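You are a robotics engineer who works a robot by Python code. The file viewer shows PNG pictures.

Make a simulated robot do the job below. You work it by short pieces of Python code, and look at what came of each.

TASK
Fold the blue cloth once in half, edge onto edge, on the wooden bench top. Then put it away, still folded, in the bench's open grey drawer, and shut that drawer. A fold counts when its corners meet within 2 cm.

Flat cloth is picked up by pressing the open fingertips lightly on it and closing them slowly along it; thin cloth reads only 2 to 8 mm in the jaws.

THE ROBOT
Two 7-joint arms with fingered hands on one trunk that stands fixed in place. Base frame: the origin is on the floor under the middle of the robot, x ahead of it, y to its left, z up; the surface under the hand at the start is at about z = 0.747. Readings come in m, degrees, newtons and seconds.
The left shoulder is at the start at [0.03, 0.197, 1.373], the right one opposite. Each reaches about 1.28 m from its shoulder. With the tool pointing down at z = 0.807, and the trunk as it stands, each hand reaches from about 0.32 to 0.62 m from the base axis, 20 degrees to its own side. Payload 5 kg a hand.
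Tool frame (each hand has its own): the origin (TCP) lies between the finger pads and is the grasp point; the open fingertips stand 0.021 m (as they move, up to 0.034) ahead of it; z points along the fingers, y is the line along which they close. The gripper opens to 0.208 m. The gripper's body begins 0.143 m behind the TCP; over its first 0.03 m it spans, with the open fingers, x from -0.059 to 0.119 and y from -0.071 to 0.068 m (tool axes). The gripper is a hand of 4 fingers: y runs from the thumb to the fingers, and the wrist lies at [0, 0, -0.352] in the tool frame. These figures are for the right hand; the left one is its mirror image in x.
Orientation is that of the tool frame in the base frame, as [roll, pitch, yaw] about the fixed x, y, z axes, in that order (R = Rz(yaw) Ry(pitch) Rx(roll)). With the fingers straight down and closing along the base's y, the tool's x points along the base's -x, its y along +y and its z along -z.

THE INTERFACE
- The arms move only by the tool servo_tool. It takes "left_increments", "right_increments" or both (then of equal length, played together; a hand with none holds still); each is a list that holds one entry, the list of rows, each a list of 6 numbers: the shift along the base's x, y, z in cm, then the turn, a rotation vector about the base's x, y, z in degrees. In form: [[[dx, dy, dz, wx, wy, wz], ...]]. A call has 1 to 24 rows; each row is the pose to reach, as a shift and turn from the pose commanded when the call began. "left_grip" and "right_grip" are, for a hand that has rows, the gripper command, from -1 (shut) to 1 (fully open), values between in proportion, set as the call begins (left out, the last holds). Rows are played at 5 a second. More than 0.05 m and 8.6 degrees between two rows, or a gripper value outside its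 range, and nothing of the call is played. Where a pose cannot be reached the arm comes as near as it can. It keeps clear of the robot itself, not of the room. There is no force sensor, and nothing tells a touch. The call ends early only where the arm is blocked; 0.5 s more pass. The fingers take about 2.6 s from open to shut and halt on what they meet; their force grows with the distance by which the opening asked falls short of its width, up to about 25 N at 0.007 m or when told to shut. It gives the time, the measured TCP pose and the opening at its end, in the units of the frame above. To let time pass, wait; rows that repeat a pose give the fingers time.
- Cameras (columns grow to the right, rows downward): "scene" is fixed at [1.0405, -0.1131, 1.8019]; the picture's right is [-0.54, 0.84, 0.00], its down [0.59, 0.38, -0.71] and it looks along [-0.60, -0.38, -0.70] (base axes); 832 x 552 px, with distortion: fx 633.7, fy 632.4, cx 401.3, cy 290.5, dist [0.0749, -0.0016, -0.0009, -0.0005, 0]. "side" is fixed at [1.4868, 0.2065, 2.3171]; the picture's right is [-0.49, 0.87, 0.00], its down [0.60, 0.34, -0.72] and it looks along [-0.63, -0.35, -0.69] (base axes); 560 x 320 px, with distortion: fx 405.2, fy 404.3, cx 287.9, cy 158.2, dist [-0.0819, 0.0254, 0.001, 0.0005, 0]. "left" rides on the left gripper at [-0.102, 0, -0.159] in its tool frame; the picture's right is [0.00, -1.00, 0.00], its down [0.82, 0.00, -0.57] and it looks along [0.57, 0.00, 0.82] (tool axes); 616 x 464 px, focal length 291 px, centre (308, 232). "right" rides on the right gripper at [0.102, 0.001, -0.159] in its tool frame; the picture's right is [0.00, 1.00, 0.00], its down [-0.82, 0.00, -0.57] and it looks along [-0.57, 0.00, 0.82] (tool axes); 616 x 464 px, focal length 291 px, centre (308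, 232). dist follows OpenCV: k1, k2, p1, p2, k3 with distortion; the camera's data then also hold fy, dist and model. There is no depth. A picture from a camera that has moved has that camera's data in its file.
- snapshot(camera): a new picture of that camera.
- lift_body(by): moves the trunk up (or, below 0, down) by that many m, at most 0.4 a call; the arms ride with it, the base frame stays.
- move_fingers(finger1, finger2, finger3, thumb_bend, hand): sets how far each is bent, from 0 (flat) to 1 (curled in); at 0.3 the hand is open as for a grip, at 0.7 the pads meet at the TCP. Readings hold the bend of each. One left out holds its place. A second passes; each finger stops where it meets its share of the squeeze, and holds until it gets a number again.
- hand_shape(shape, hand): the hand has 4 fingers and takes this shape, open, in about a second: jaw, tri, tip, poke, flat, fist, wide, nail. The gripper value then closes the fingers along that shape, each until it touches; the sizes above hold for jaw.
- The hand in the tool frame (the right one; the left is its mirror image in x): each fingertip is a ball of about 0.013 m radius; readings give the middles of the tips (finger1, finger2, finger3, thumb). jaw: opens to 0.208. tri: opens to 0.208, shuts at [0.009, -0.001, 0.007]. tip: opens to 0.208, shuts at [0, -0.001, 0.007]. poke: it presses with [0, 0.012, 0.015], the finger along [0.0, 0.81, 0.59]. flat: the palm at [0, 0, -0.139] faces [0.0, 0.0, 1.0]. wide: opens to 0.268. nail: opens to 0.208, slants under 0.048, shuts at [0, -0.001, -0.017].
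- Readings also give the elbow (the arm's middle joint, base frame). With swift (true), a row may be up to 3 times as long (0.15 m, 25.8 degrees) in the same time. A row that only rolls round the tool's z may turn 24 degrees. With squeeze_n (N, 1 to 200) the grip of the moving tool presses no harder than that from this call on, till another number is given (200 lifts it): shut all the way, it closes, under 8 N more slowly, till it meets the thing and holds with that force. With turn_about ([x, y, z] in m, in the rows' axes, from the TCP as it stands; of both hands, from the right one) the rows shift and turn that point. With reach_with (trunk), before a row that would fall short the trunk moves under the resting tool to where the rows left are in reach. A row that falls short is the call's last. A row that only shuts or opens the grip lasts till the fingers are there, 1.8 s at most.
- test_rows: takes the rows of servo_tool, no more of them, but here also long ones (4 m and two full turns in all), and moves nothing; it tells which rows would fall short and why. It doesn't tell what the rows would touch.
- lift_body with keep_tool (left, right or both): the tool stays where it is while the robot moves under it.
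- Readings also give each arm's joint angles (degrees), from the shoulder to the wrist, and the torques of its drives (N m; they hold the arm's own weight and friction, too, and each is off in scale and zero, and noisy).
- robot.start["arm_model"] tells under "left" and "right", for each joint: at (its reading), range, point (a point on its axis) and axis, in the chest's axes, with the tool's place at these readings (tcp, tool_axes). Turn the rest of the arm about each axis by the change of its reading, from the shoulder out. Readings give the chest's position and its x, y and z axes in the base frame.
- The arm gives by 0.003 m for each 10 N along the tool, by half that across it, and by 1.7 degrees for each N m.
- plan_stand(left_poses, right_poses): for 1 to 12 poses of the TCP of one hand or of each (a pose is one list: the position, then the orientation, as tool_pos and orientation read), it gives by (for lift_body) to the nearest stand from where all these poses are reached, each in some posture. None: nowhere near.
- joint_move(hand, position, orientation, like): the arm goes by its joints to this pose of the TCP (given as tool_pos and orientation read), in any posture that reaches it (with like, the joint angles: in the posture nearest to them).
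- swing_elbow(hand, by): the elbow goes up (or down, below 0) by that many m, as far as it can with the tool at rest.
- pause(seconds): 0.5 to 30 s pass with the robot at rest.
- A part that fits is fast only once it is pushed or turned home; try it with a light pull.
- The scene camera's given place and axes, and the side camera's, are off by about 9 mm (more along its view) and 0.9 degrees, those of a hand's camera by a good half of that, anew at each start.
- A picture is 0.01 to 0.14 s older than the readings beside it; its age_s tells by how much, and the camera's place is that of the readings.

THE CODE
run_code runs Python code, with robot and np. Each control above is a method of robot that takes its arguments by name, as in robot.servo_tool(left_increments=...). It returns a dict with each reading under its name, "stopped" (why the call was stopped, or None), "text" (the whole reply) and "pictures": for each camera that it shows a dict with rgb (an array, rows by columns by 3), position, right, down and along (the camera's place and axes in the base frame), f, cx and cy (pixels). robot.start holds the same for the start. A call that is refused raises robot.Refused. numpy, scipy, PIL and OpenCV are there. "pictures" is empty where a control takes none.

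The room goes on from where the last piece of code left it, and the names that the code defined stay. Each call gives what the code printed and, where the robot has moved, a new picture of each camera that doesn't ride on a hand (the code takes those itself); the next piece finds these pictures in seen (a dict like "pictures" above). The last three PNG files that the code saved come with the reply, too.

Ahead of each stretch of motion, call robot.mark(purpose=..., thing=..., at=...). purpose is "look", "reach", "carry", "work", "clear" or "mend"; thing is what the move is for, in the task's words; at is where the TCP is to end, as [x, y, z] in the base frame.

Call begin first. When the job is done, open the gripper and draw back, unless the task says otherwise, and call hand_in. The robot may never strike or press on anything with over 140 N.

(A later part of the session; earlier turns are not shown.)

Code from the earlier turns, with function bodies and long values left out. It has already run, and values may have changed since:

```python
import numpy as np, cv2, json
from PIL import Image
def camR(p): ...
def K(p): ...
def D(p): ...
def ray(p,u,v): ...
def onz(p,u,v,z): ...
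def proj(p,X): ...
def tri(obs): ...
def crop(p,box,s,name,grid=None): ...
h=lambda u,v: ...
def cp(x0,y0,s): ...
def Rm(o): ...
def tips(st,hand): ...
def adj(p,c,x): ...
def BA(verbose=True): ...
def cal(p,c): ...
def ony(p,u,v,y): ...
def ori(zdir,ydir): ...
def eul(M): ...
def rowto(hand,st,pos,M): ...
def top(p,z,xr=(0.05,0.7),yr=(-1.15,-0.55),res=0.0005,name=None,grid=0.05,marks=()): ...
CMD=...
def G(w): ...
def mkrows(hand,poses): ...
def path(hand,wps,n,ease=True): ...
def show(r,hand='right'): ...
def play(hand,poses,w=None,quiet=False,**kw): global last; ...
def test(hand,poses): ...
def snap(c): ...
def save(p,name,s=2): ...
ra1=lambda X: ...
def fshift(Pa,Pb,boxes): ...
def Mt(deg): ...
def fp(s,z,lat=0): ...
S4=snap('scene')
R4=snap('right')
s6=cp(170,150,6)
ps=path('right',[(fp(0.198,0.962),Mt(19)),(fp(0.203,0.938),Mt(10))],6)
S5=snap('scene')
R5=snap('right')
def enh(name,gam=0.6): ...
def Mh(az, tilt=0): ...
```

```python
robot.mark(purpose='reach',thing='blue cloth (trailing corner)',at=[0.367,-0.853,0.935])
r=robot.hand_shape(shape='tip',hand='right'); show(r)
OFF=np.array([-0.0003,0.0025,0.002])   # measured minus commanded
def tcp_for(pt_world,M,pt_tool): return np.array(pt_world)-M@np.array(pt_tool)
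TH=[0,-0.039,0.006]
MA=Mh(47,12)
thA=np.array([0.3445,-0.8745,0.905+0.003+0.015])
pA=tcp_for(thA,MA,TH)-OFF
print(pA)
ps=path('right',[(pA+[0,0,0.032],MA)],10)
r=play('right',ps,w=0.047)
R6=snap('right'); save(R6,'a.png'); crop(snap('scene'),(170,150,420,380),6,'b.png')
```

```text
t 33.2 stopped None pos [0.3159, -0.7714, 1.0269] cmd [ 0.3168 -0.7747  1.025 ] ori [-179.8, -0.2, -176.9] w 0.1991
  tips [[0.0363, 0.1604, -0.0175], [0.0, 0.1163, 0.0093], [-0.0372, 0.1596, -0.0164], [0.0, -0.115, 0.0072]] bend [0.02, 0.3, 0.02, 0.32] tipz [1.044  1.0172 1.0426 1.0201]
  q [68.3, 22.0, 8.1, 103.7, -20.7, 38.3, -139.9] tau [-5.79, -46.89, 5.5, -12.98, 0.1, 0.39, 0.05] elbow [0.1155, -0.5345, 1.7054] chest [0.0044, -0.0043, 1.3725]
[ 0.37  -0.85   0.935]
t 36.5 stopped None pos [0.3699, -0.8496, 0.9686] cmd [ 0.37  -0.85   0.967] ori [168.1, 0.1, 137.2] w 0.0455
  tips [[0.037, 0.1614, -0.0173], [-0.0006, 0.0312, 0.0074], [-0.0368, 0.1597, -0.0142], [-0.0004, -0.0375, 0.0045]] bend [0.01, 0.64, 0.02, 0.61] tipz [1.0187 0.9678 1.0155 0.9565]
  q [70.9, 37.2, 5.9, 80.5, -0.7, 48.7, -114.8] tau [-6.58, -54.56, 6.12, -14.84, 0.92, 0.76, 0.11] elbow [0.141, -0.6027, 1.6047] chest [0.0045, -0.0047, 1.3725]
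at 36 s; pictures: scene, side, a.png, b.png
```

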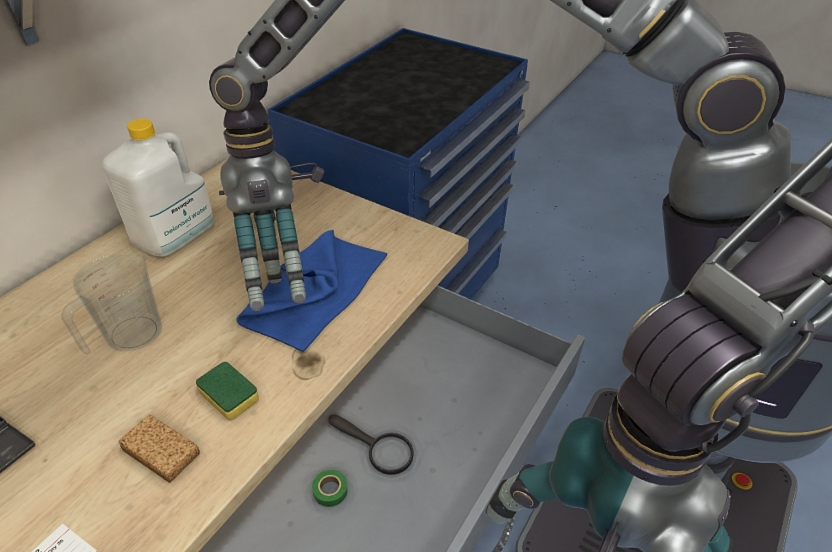

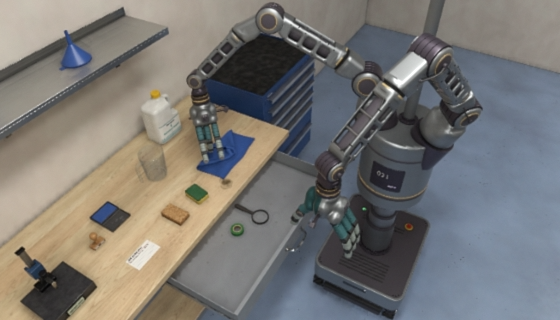

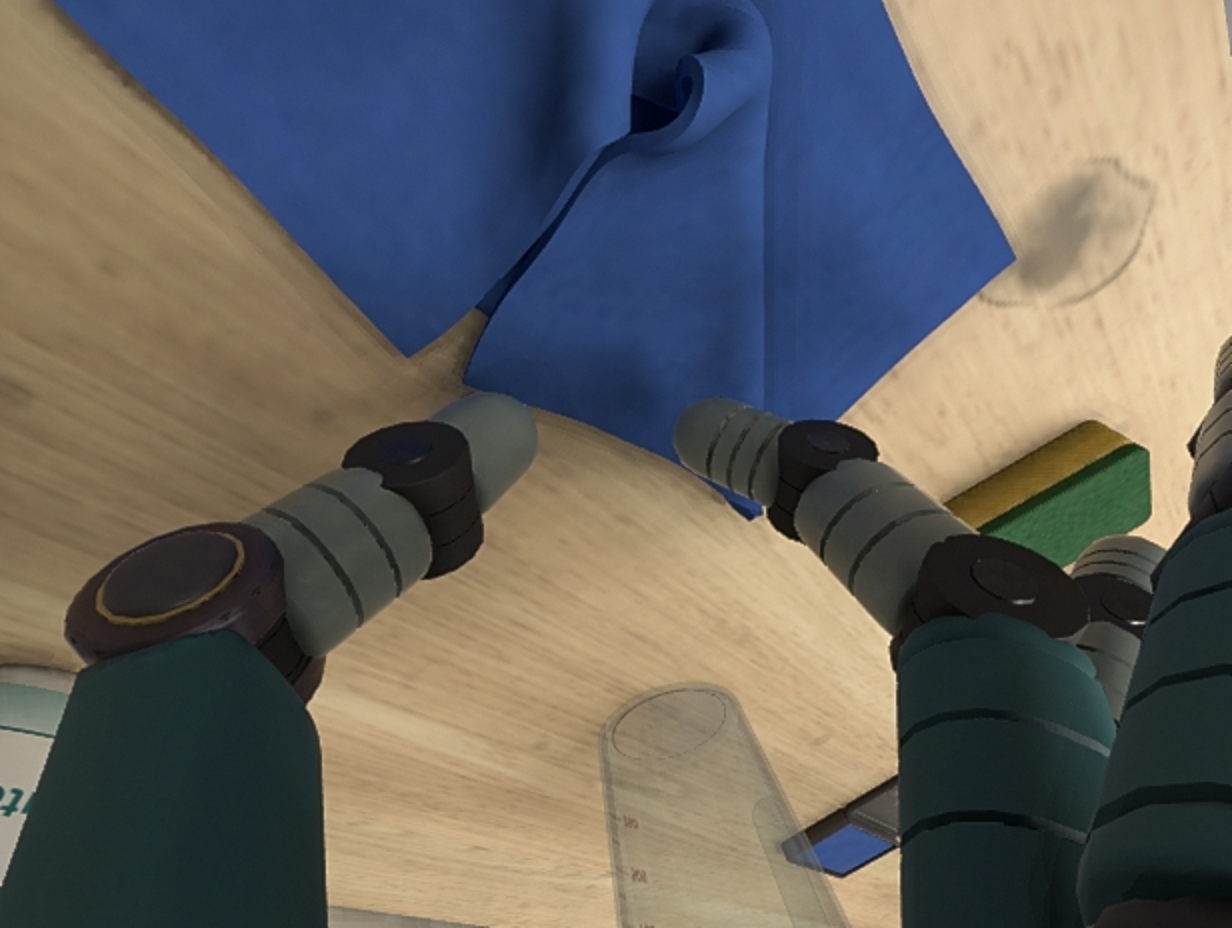

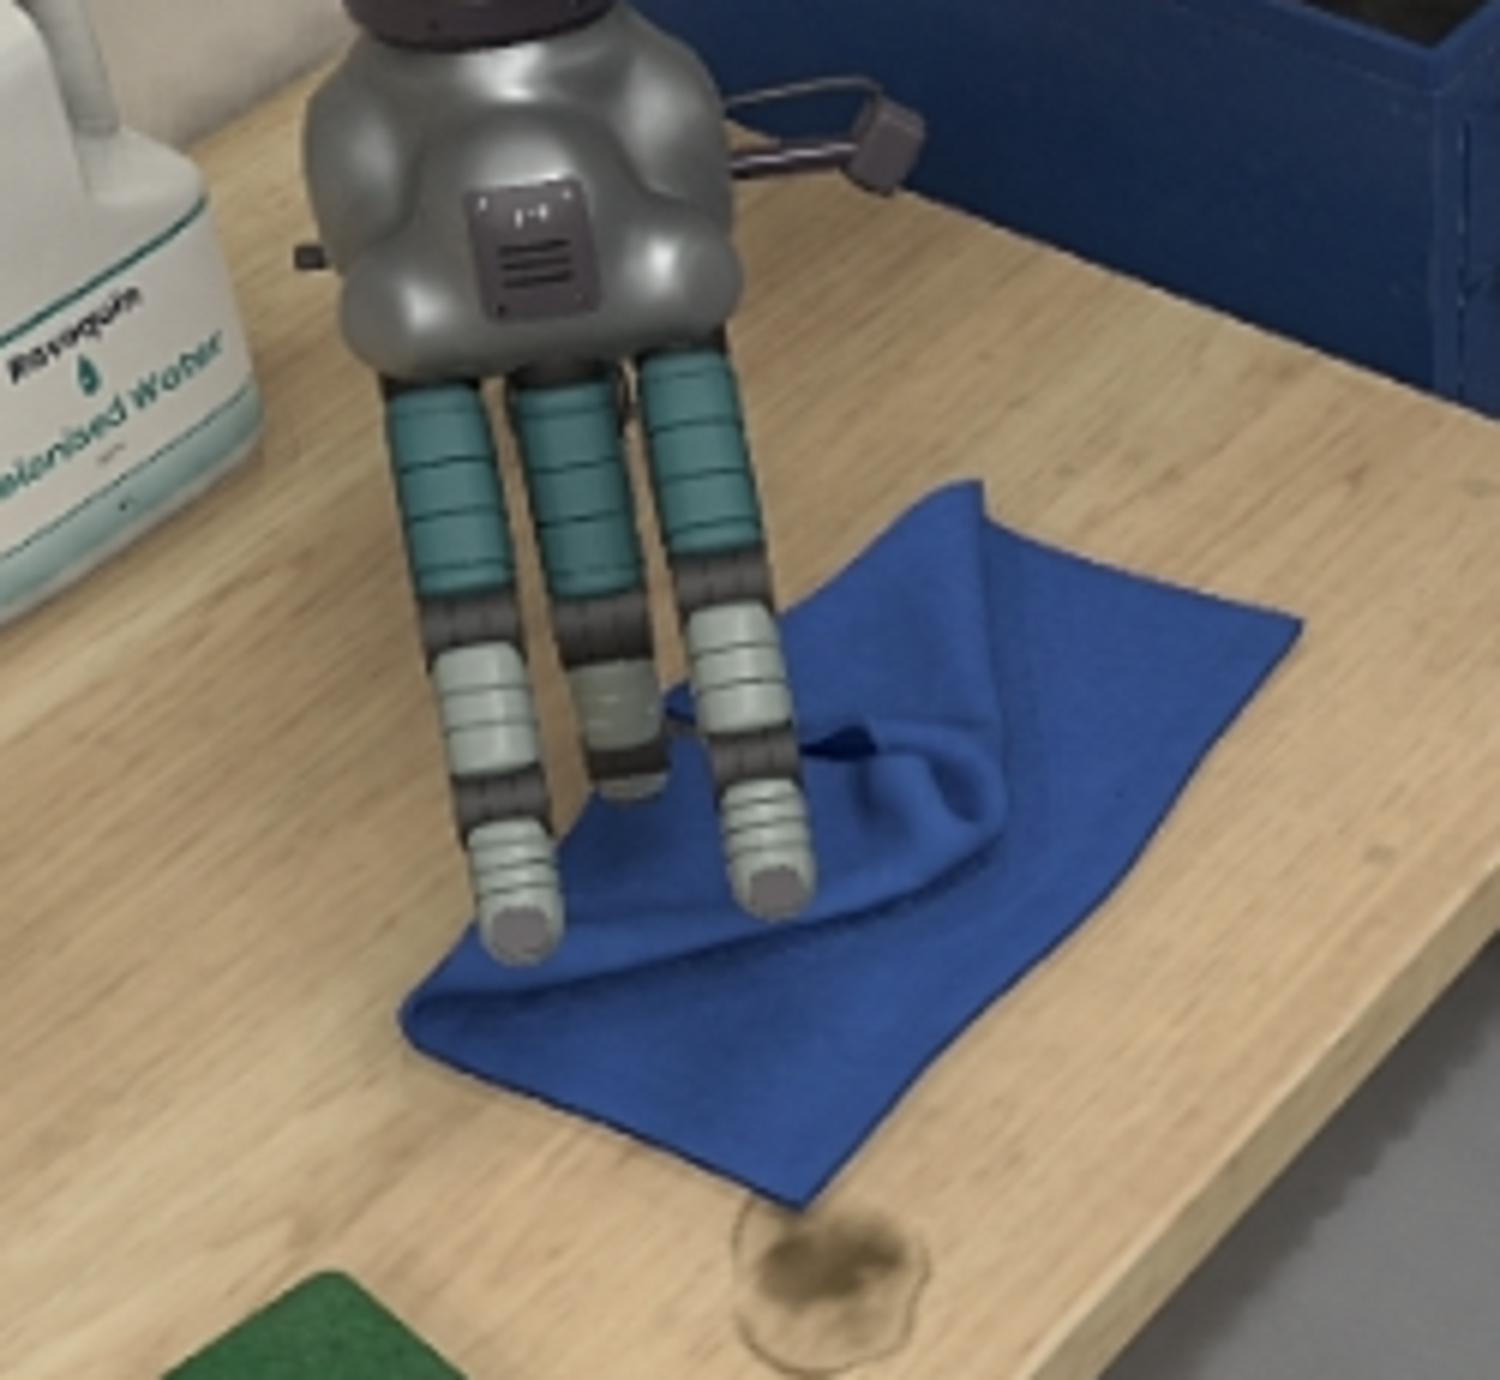

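```python
Apt,e=tri([(cal(R5,'right'),*h(390,348)),(cal(R6,'right'),*h(464,383))]); print(Apt,e, tips(r,'right'))
print('B',tri([(cal(R5,'right'),*h(370,303)),(cal(R6,'right'),*h(407,358))]))
OFF=np.array([0,0.0005,0.0016])
TH=[0,-0.0415,0.0048]
thA=np.array([Apt[0]+0.006,Apt[1]+0.007,0.9190])
pA=tcp_for(thA,MA,TH)-OFF
r=play('right',[(pA+[0,0,0.022],MA),(pA+[0,0,0.011],MA),(pA+[0,0,0.004],MA),(pA,MA)],w=0.053)
R7=snap('right'); save(R7,'a.png'); print(tips(r,'right'))
```

```text
[ 0.3344 -0.8787  0.9262] [0.0008, 0.0008] [[ 0.4476 -0.7111  1.0187]
 [ 0.3921 -0.8265  0.9678]
 [ 0.501  -0.762   1.0155]
 [ 0.3459 -0.8761  0.9565]]
B (array([ 0.3163, -0.8872,  0.9181]), [0.0006, 0.0006])
t 37.7 stopped None pos [0.3664, -0.8416, 0.9332] cmd [ 0.3674 -0.8433  0.9307] ori [168.3, 0.1, 137.2] w 0.0533
  tips [[0.0373, 0.1637, -0.0192], [0.0002, 0.04, 0.0087], [-0.0371, 0.1646, -0.021], [0.0001, -0.0415, 0.0053]] bend [0.0, 0.6, 0.0, 0.6] tipz [0.9851 0.9328 0.9872 0.9196]
  q [71.1, 39.4, 5.8, 81.5, -1.0, 45.5, -115.0] tau [-6.45, -52.06, 6.1, -12.03, 1.0, 1.0, 0.12] elbow [0.141, -0.6122, 1.5868] chest [0.0043, -0.0044, 1.3726]
[[ 0.4452 -0.7014  0.9851]
 [ 0.3941 -0.8114  0.9328]
 [ 0.5002 -0.7516  0.9872]
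 [ 0.3395 -0.8706  0.9196]]
at 38 s; pictures: scene, side, a.png
```

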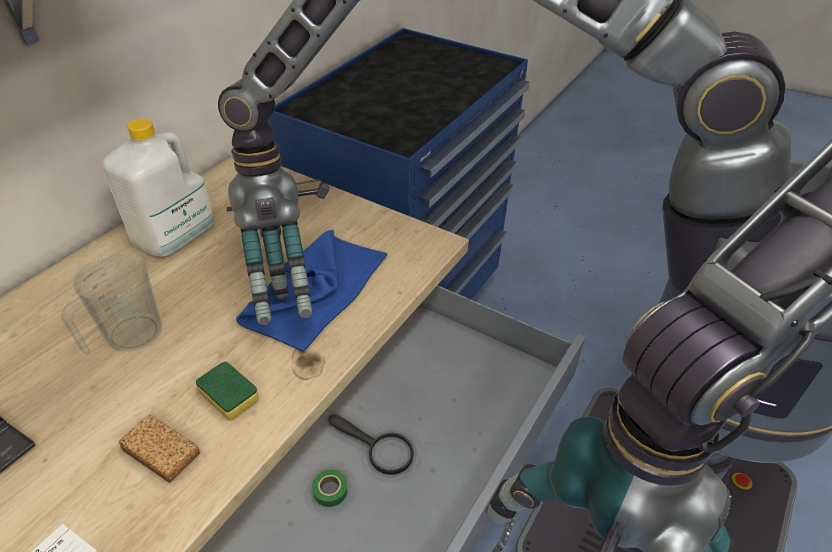

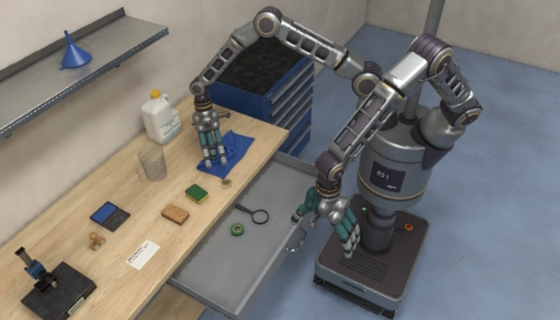

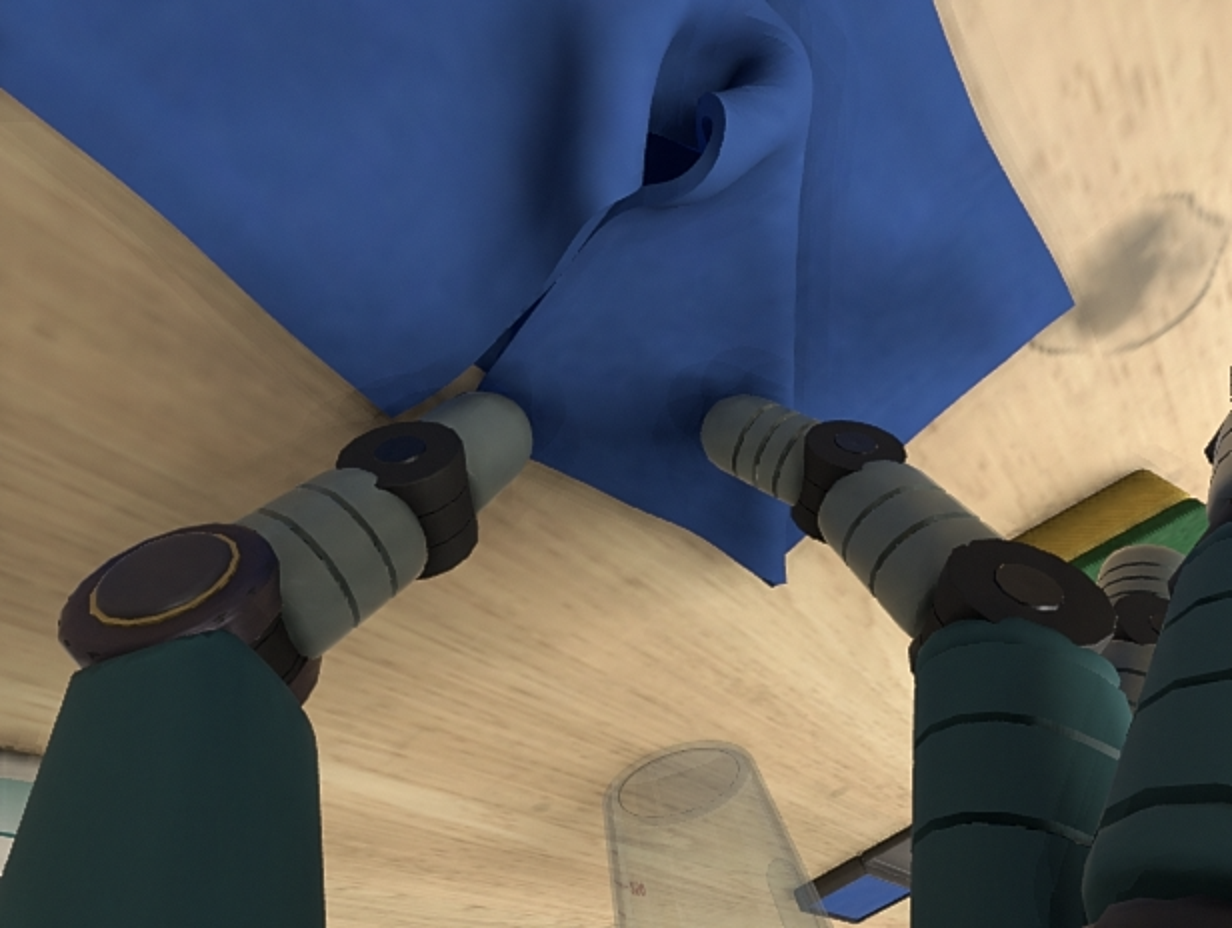

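```python
robot.mark(purpose='work',thing='blue cloth (trailing corner)',at=[0.378,-0.877,0.926])
ps=[]
for f,t,dz in ((.12,12,-.0005),(.3,12,-.0005),(.5,12,-.0005),(.7,11,-.0005),(.87,8,-.0007),(.97,4.5,-.001),(1,1.2,-.0012)):
    M=Mh(47,t); ps.append((tcp_for(thA+np.array([0.009,-0.037,0])*f+[0,0,dz],M,TH)-OFF,M))
r=play('right',ps)
R8=snap('right'); save(R8,'a.png'); print(tips(r,'right')); crop(snap('scene'),(170,150,420,380),6,'b.png')
```

```text
t 39.6 stopped None pos [0.3778, -0.8755, 0.9276] cmd [ 0.3776 -0.8789  0.9219] ori [178.3, -0.1, 137.3] w 0.0559
  tips [[0.0373, 0.1637, -0.0192], [-0.0006, 0.0393, 0.0076], [-0.0367, 0.1657, -0.0203], [0.0002, -0.0436, 0.0066]] bend [0.0, 0.6, 0.0, 0.59] tipz [0.9517 0.9212 0.9527 0.9197]
  q [62.2, 41.2, -1.8, 78.4, -8.9, 43.3, -105.4] tau [-4.3, -51.34, 1.98, -13.45, -0.01, -0.84, 0.17] elbow [0.1937, -0.603, 1.5782] chest [0.0048, -0.004, 1.3705]
[[ 0.461  -0.7304  0.9517]
 [ 0.405  -0.8469  0.9212]
 [ 0.5167 -0.7791  0.9527]
 [ 0.3482 -0.9072  0.9197]]
at 40 s; pictures: scene, side, a.png, b.png
```

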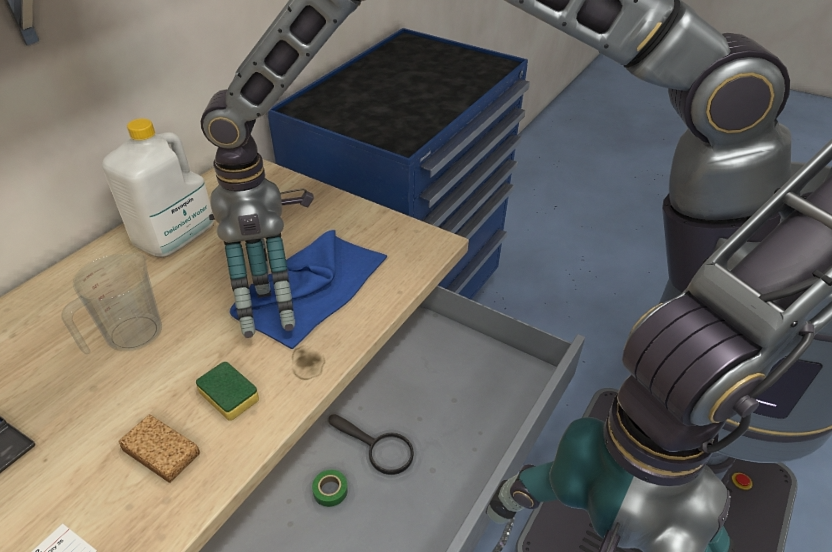

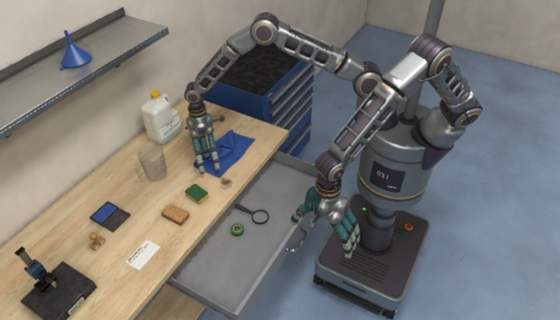

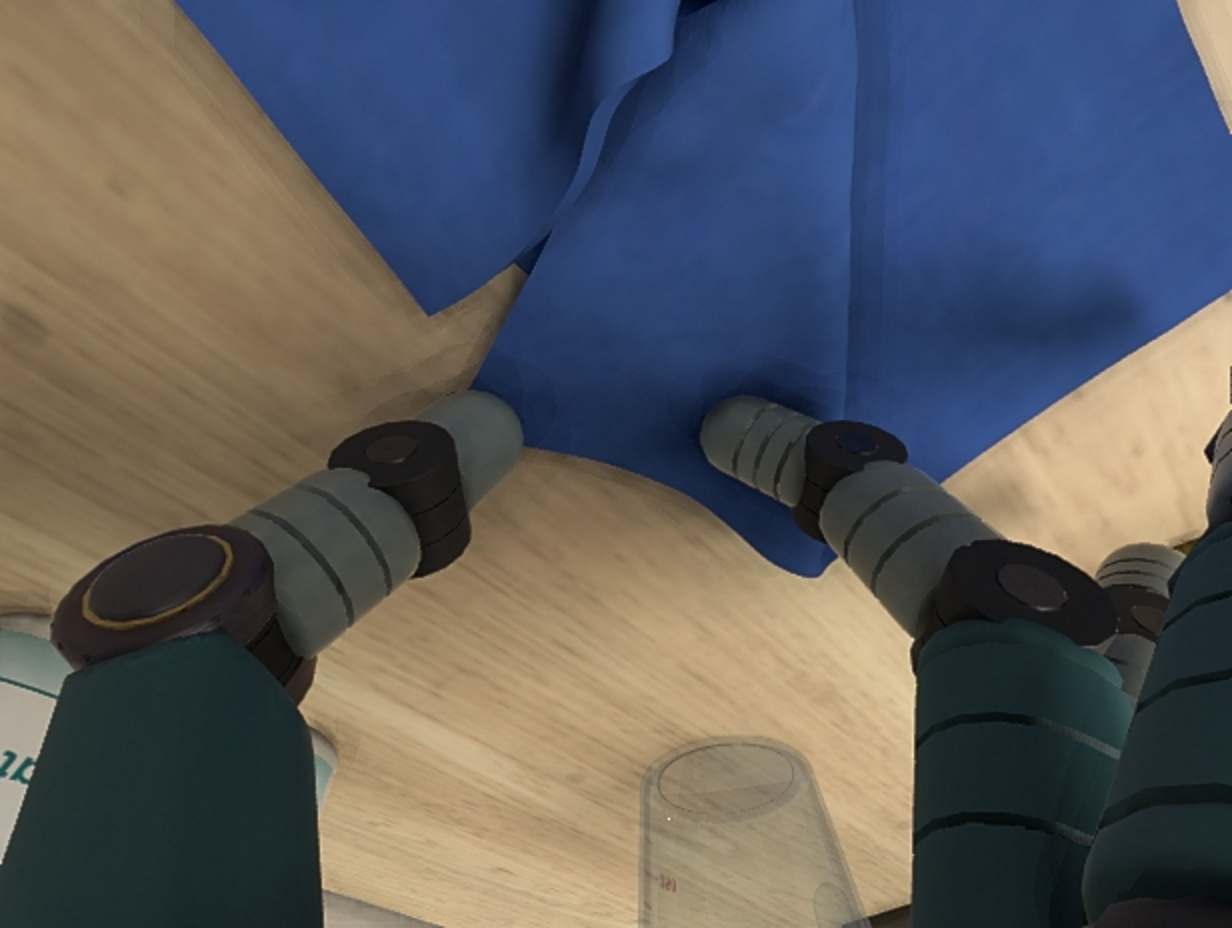

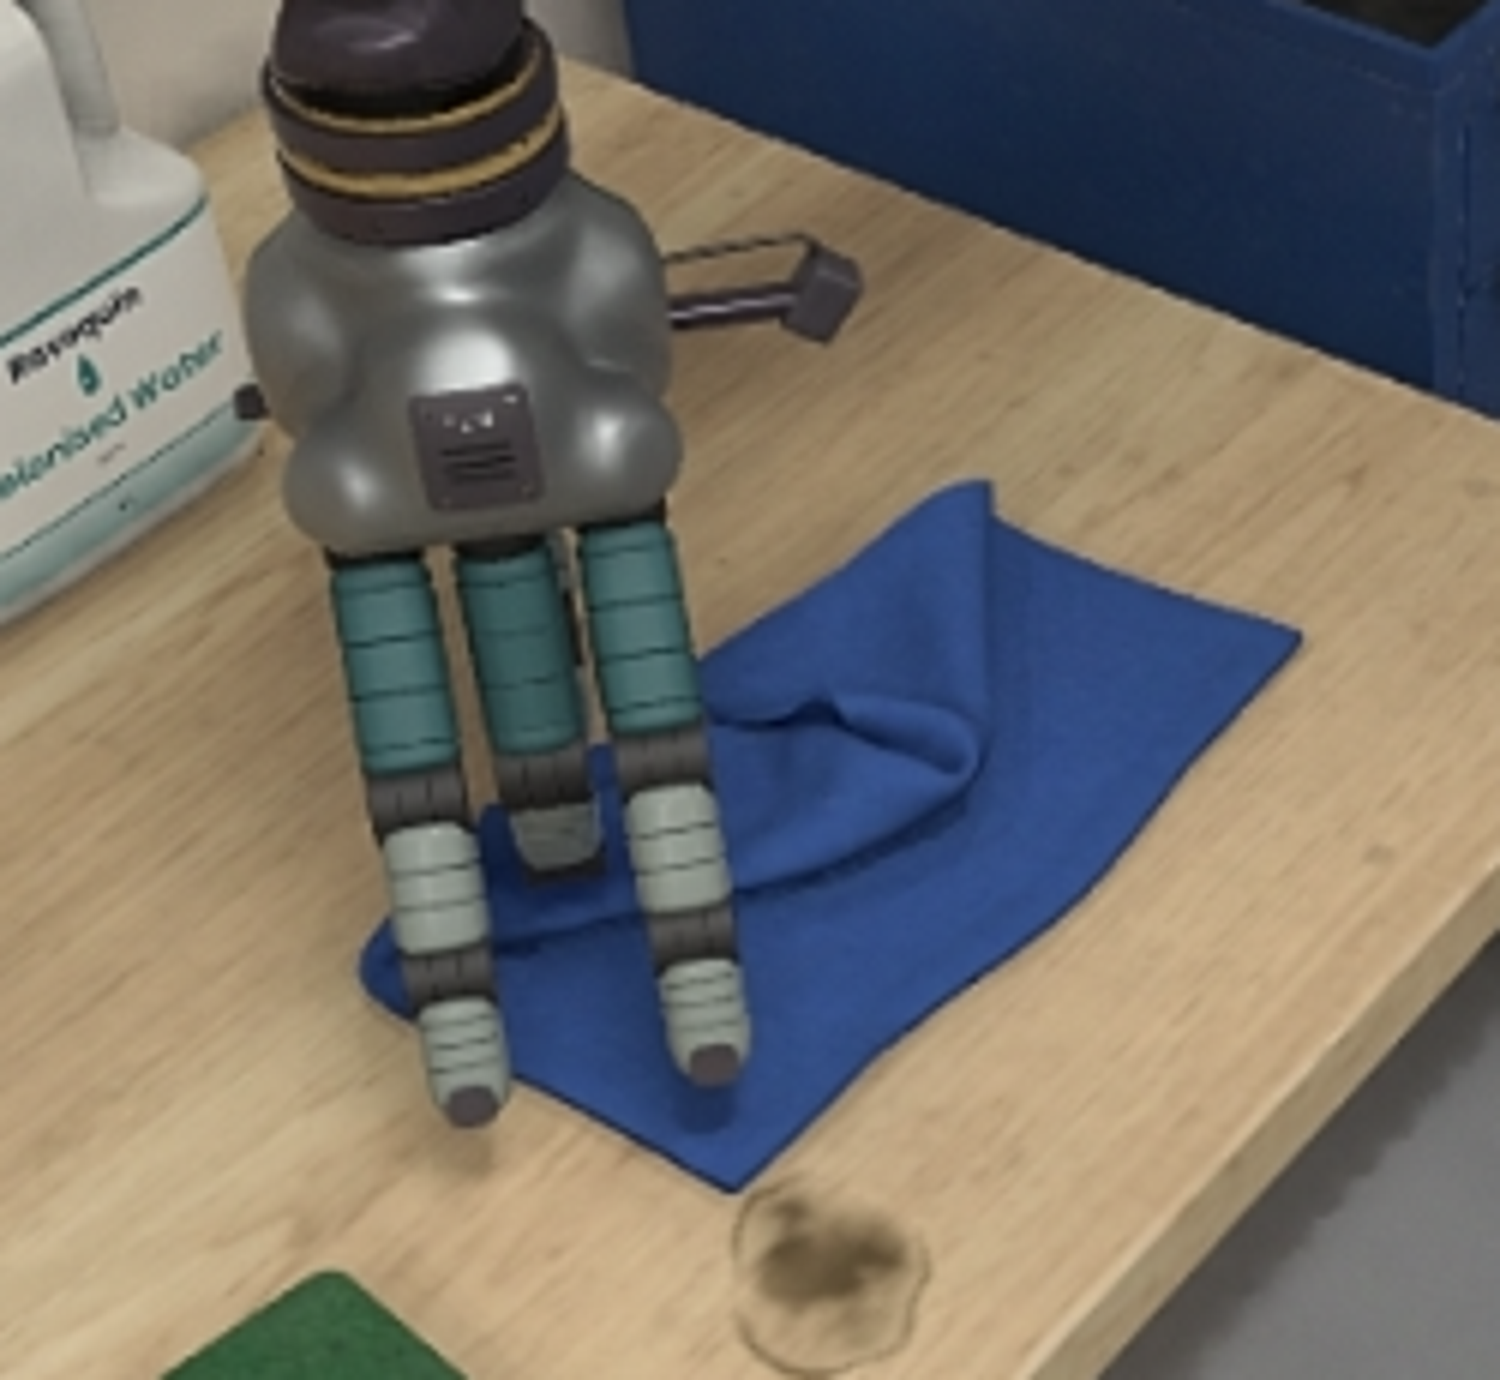

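```python
S8=snap('scene')
top(cal(R8,'right'),0.910,xr=(0.15,0.55),yr=(-0.97,-0.67),res=0.0003,name='b.png',marks=tips(r,'right')); enh('b.png')
top(cal(S8,'scene'),0.910,xr=(0.12,0.55),yr=(-0.97,-0.67),res=0.0003,name='a.png',marks=tips(r,'right')); enh('a.png')
```

```text
at 40 s; pictures: b.png, a.png
```

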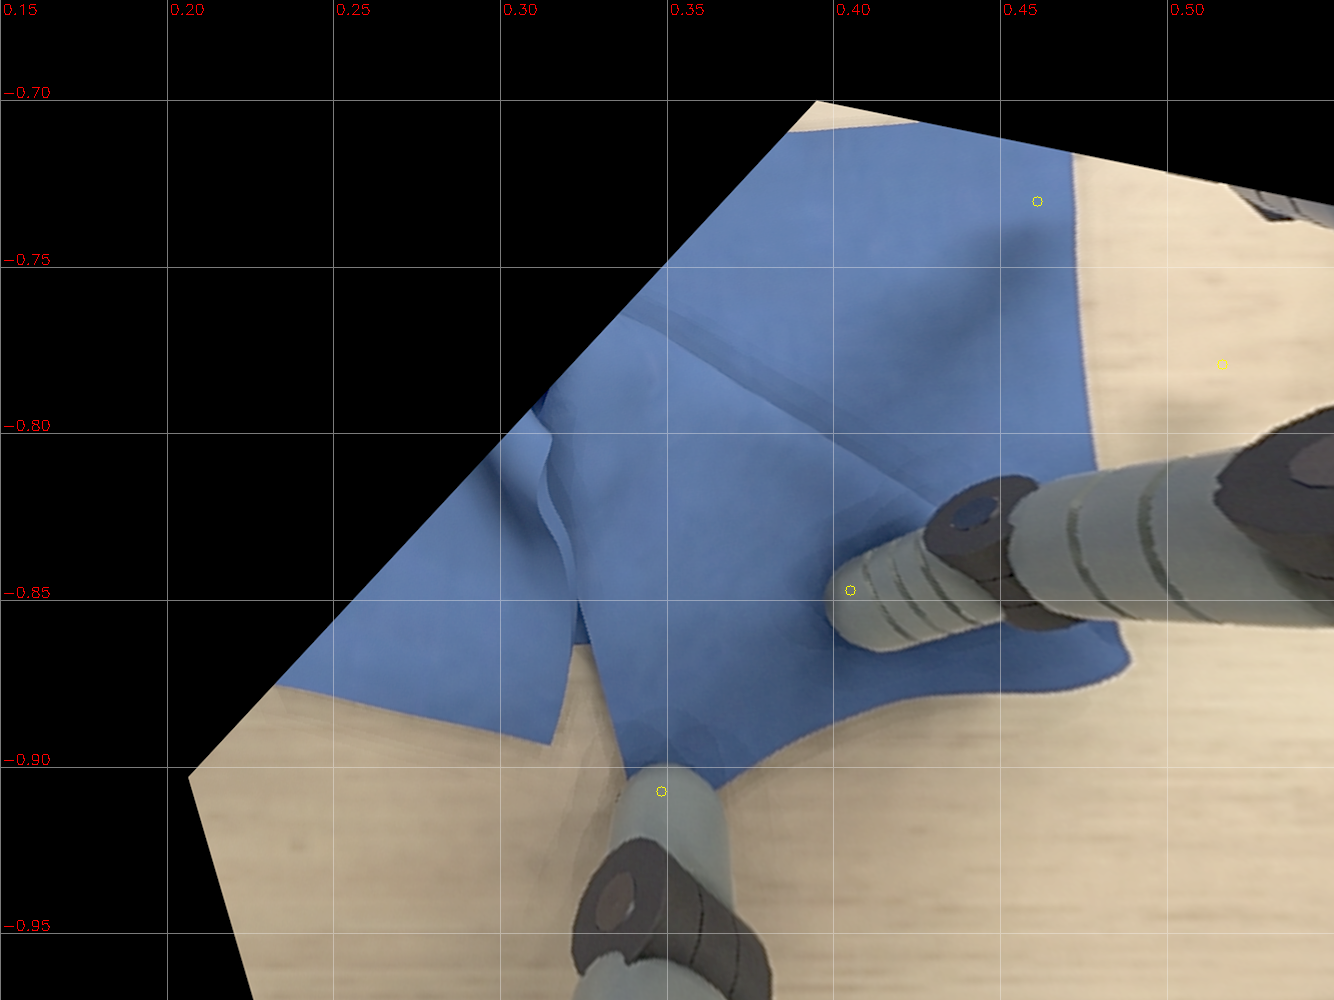

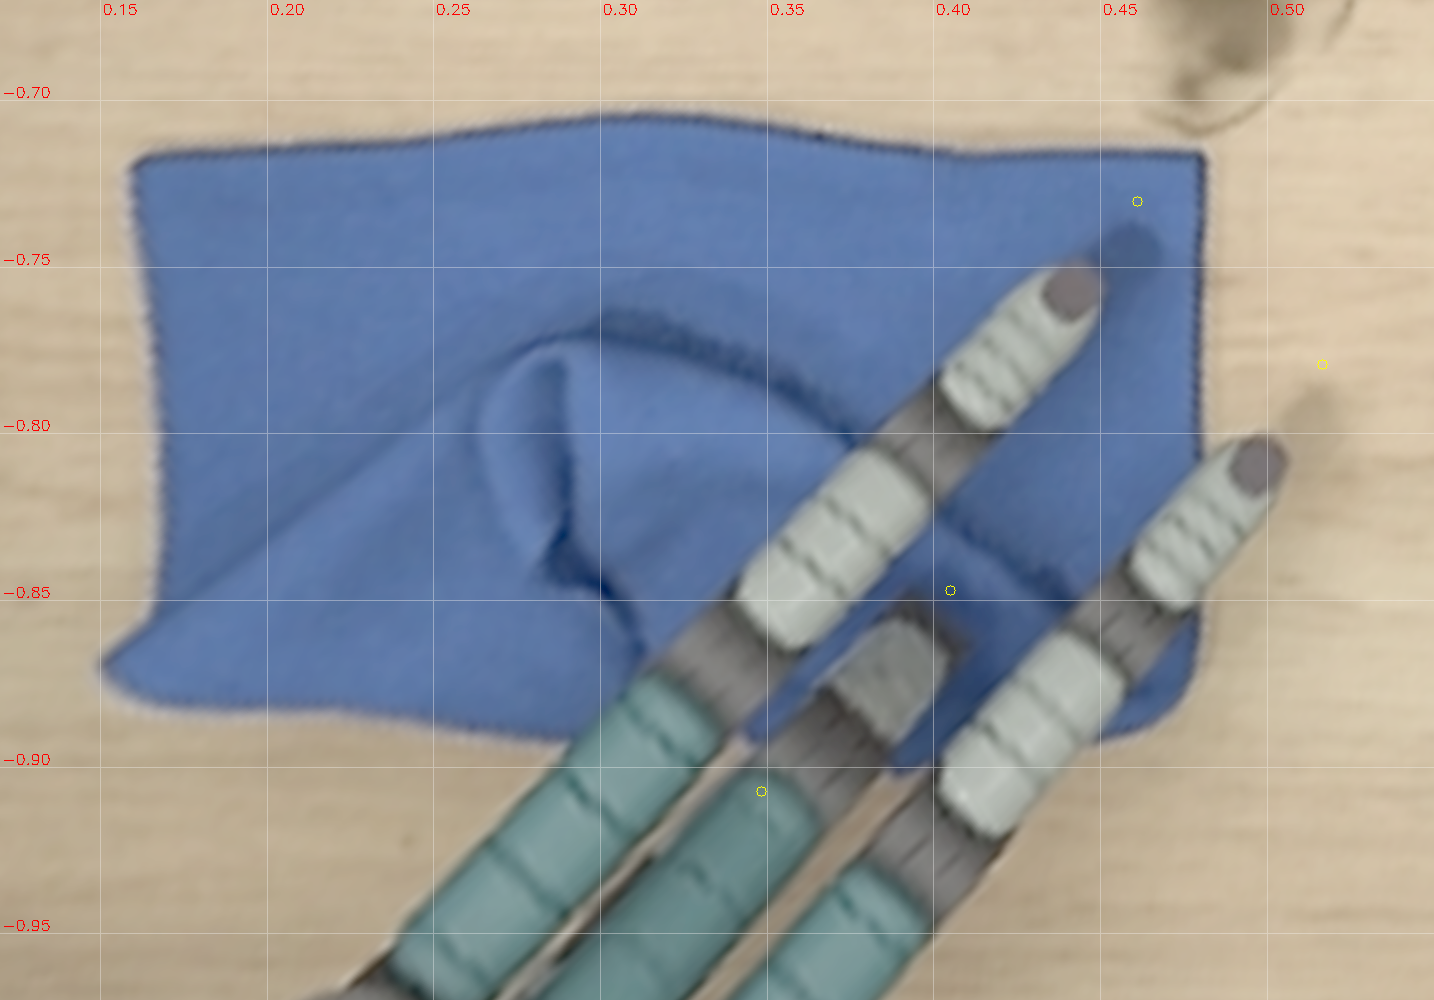

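```python
p,M=CMD['right']; p=p+[0,0,0.001]
r=play('right',[(p,M)]*4,w=0.0,squeeze_n=15)
R9=snap('right'); save(R9,'a.png'); print(tips(r,'right')); S9=snap('scene'); crop(S9,(170,150,420,380),6,'b.png')
print('C',onz(cal(S9,'scene'),*s6(735,1190),0.908))
```

```text
t 41.4 stopped None pos [0.3772, -0.8766, 0.9262] cmd [ 0.3776 -0.8789  0.9229] ori [178.6, 0.0, 136.9] w 0.0185
  tips [[0.0369, 0.1244, 0.0059], [0.0003, 0.0124, 0.0045], [-0.0371, 0.1249, 0.0058], [-0.0001, -0.0195, 0.0036]] bend [0.25, 0.71, 0.25, 0.67] tipz [0.9233 0.922  0.9235 0.9221]
  q [61.9, 41.1, -2.2, 78.8, -9.1, 42.7, -104.7] tau [-6.7, -55.0, 3.57, -14.2, 0.15, 0.38, 0.0] elbow [0.1937, -0.596, 1.5792] chest [0.004, -0.0043, 1.3708]
[[ 0.4353 -0.7605  0.9233]
 [ 0.3855 -0.8673  0.922 ]
 [ 0.4897 -0.8107  0.9235]
 [ 0.364  -0.8908  0.9221]]
C [ 0.4783 -0.7179  0.908 ]
at 41 s; pictures: scene, side, a.png, b.png
```

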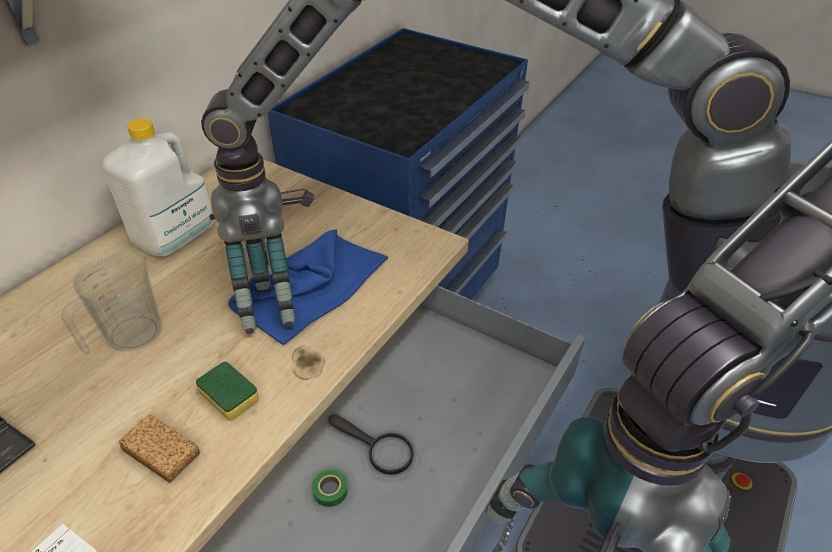

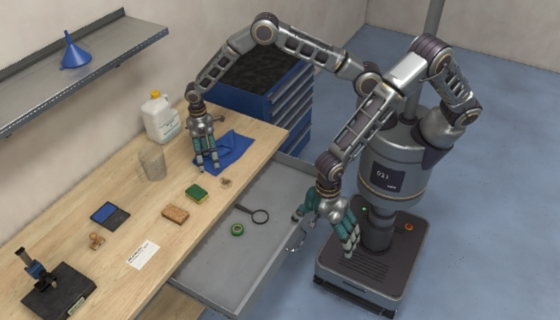

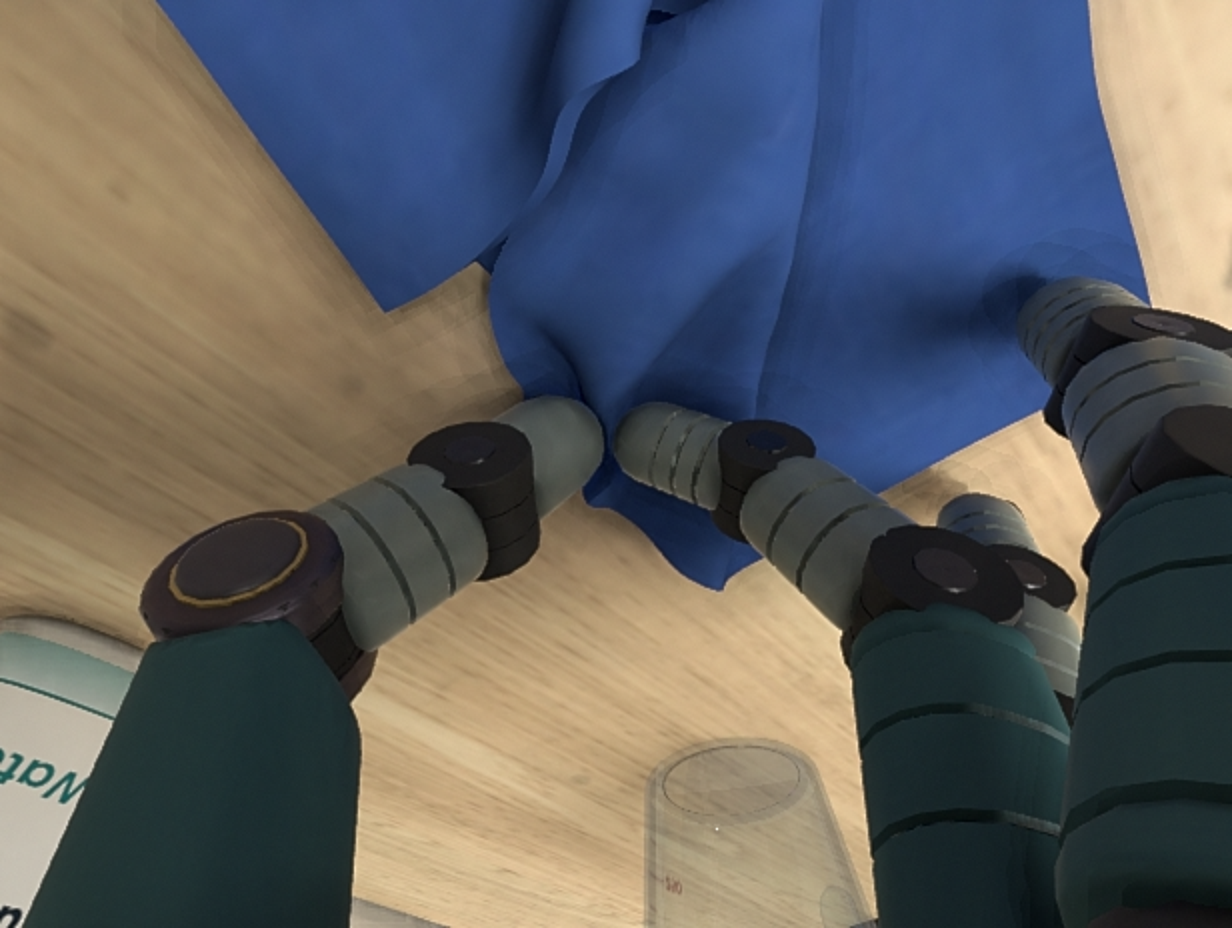

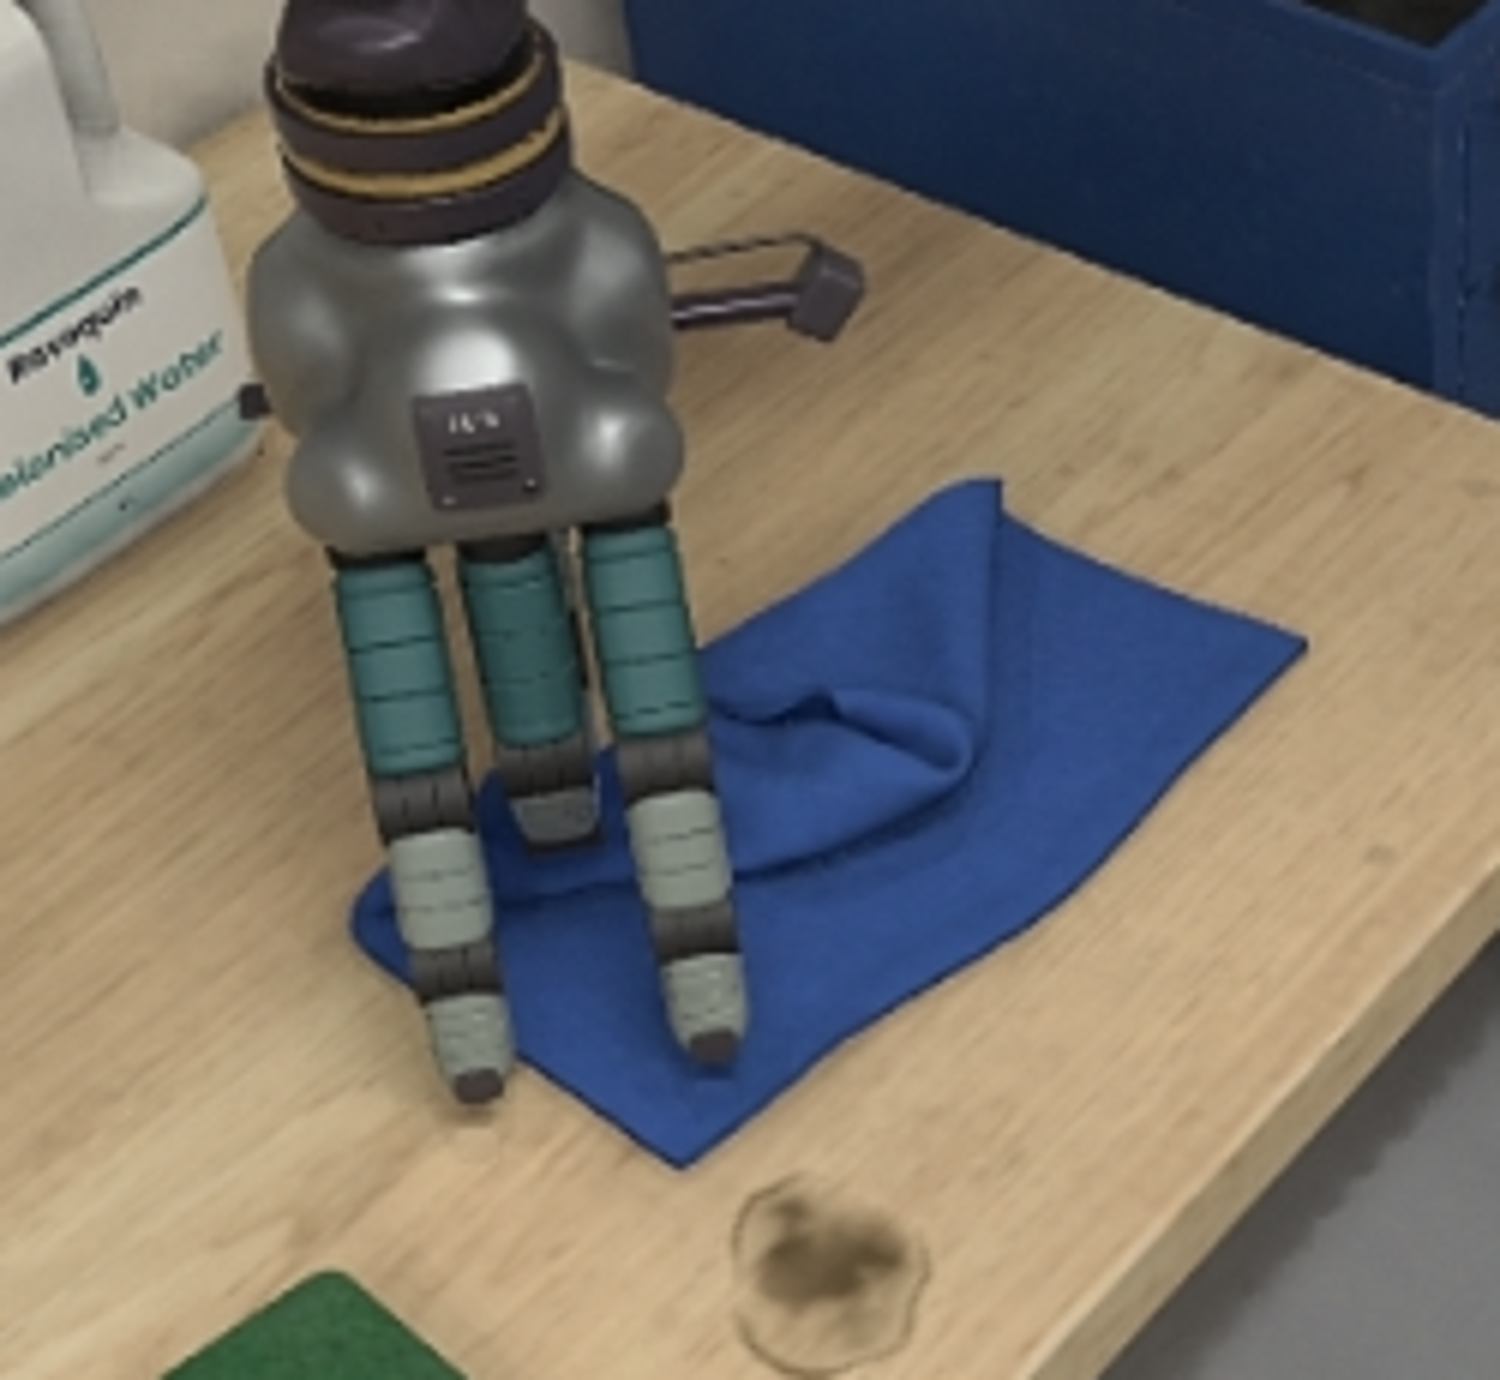

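```python
C9=onz(cal(S9,'scene'),*s6(682,1165),0.908); D9=onz(cal(S9,'scene'),*s6(1306,642),0.908); print(C9,D9)
robot.mark(purpose='work',thing='blue cloth (trailing corner)',at=[0.447,-0.763,0.935])
p0=CMD['right'][0].copy()
ps=path('right',[(p0+[0.004,0.006,0.024],Mh(47,2)),(p0+[0.025,0.042,0.058],Mh(46,3))],7)
r=play('right',ps)
R10=snap('right'); save(R10,'a.png'); print(tips(r,'right')); S10=snap('scene'); crop(S10,(170,150,420,380),6,'b.png')
```

```text
[ 0.4793 -0.7386  0.908 ] [ 0.1608 -0.7163  0.908 ]
t 43.4 stopped None pos [0.4028, -0.834, 0.983] cmd [ 0.4026 -0.8369  0.9809] ori [176.8, -0.1, 136.3] w 0.0097
  tips [[0.0369, 0.1244, 0.0059], [0.0006, 0.0122, 0.0063], [-0.0369, 0.1241, 0.0066], [-0.0002, -0.0185, 0.005]] bend [0.25, 0.71, 0.25, 0.68] tipz [0.9841 0.9774 0.9833 0.977 ]
  q [58.2, 34.7, -3.0, 84.5, -7.1, 44.3, -102.7] tau [-7.34, -53.41, 4.53, -15.34, 0.56, 0.48, 0.0] elbow [0.1909, -0.5696, 1.6281] chest [0.0041, -0.0045, 1.3703]
[[ 0.4622 -0.7185  0.9841]
 [ 0.411  -0.8245  0.9774]
 [ 0.5153 -0.7696  0.9833]
 [ 0.3904 -0.8473  0.977 ]]
at 44 s; pictures: scene, side, a.png, b.png
```

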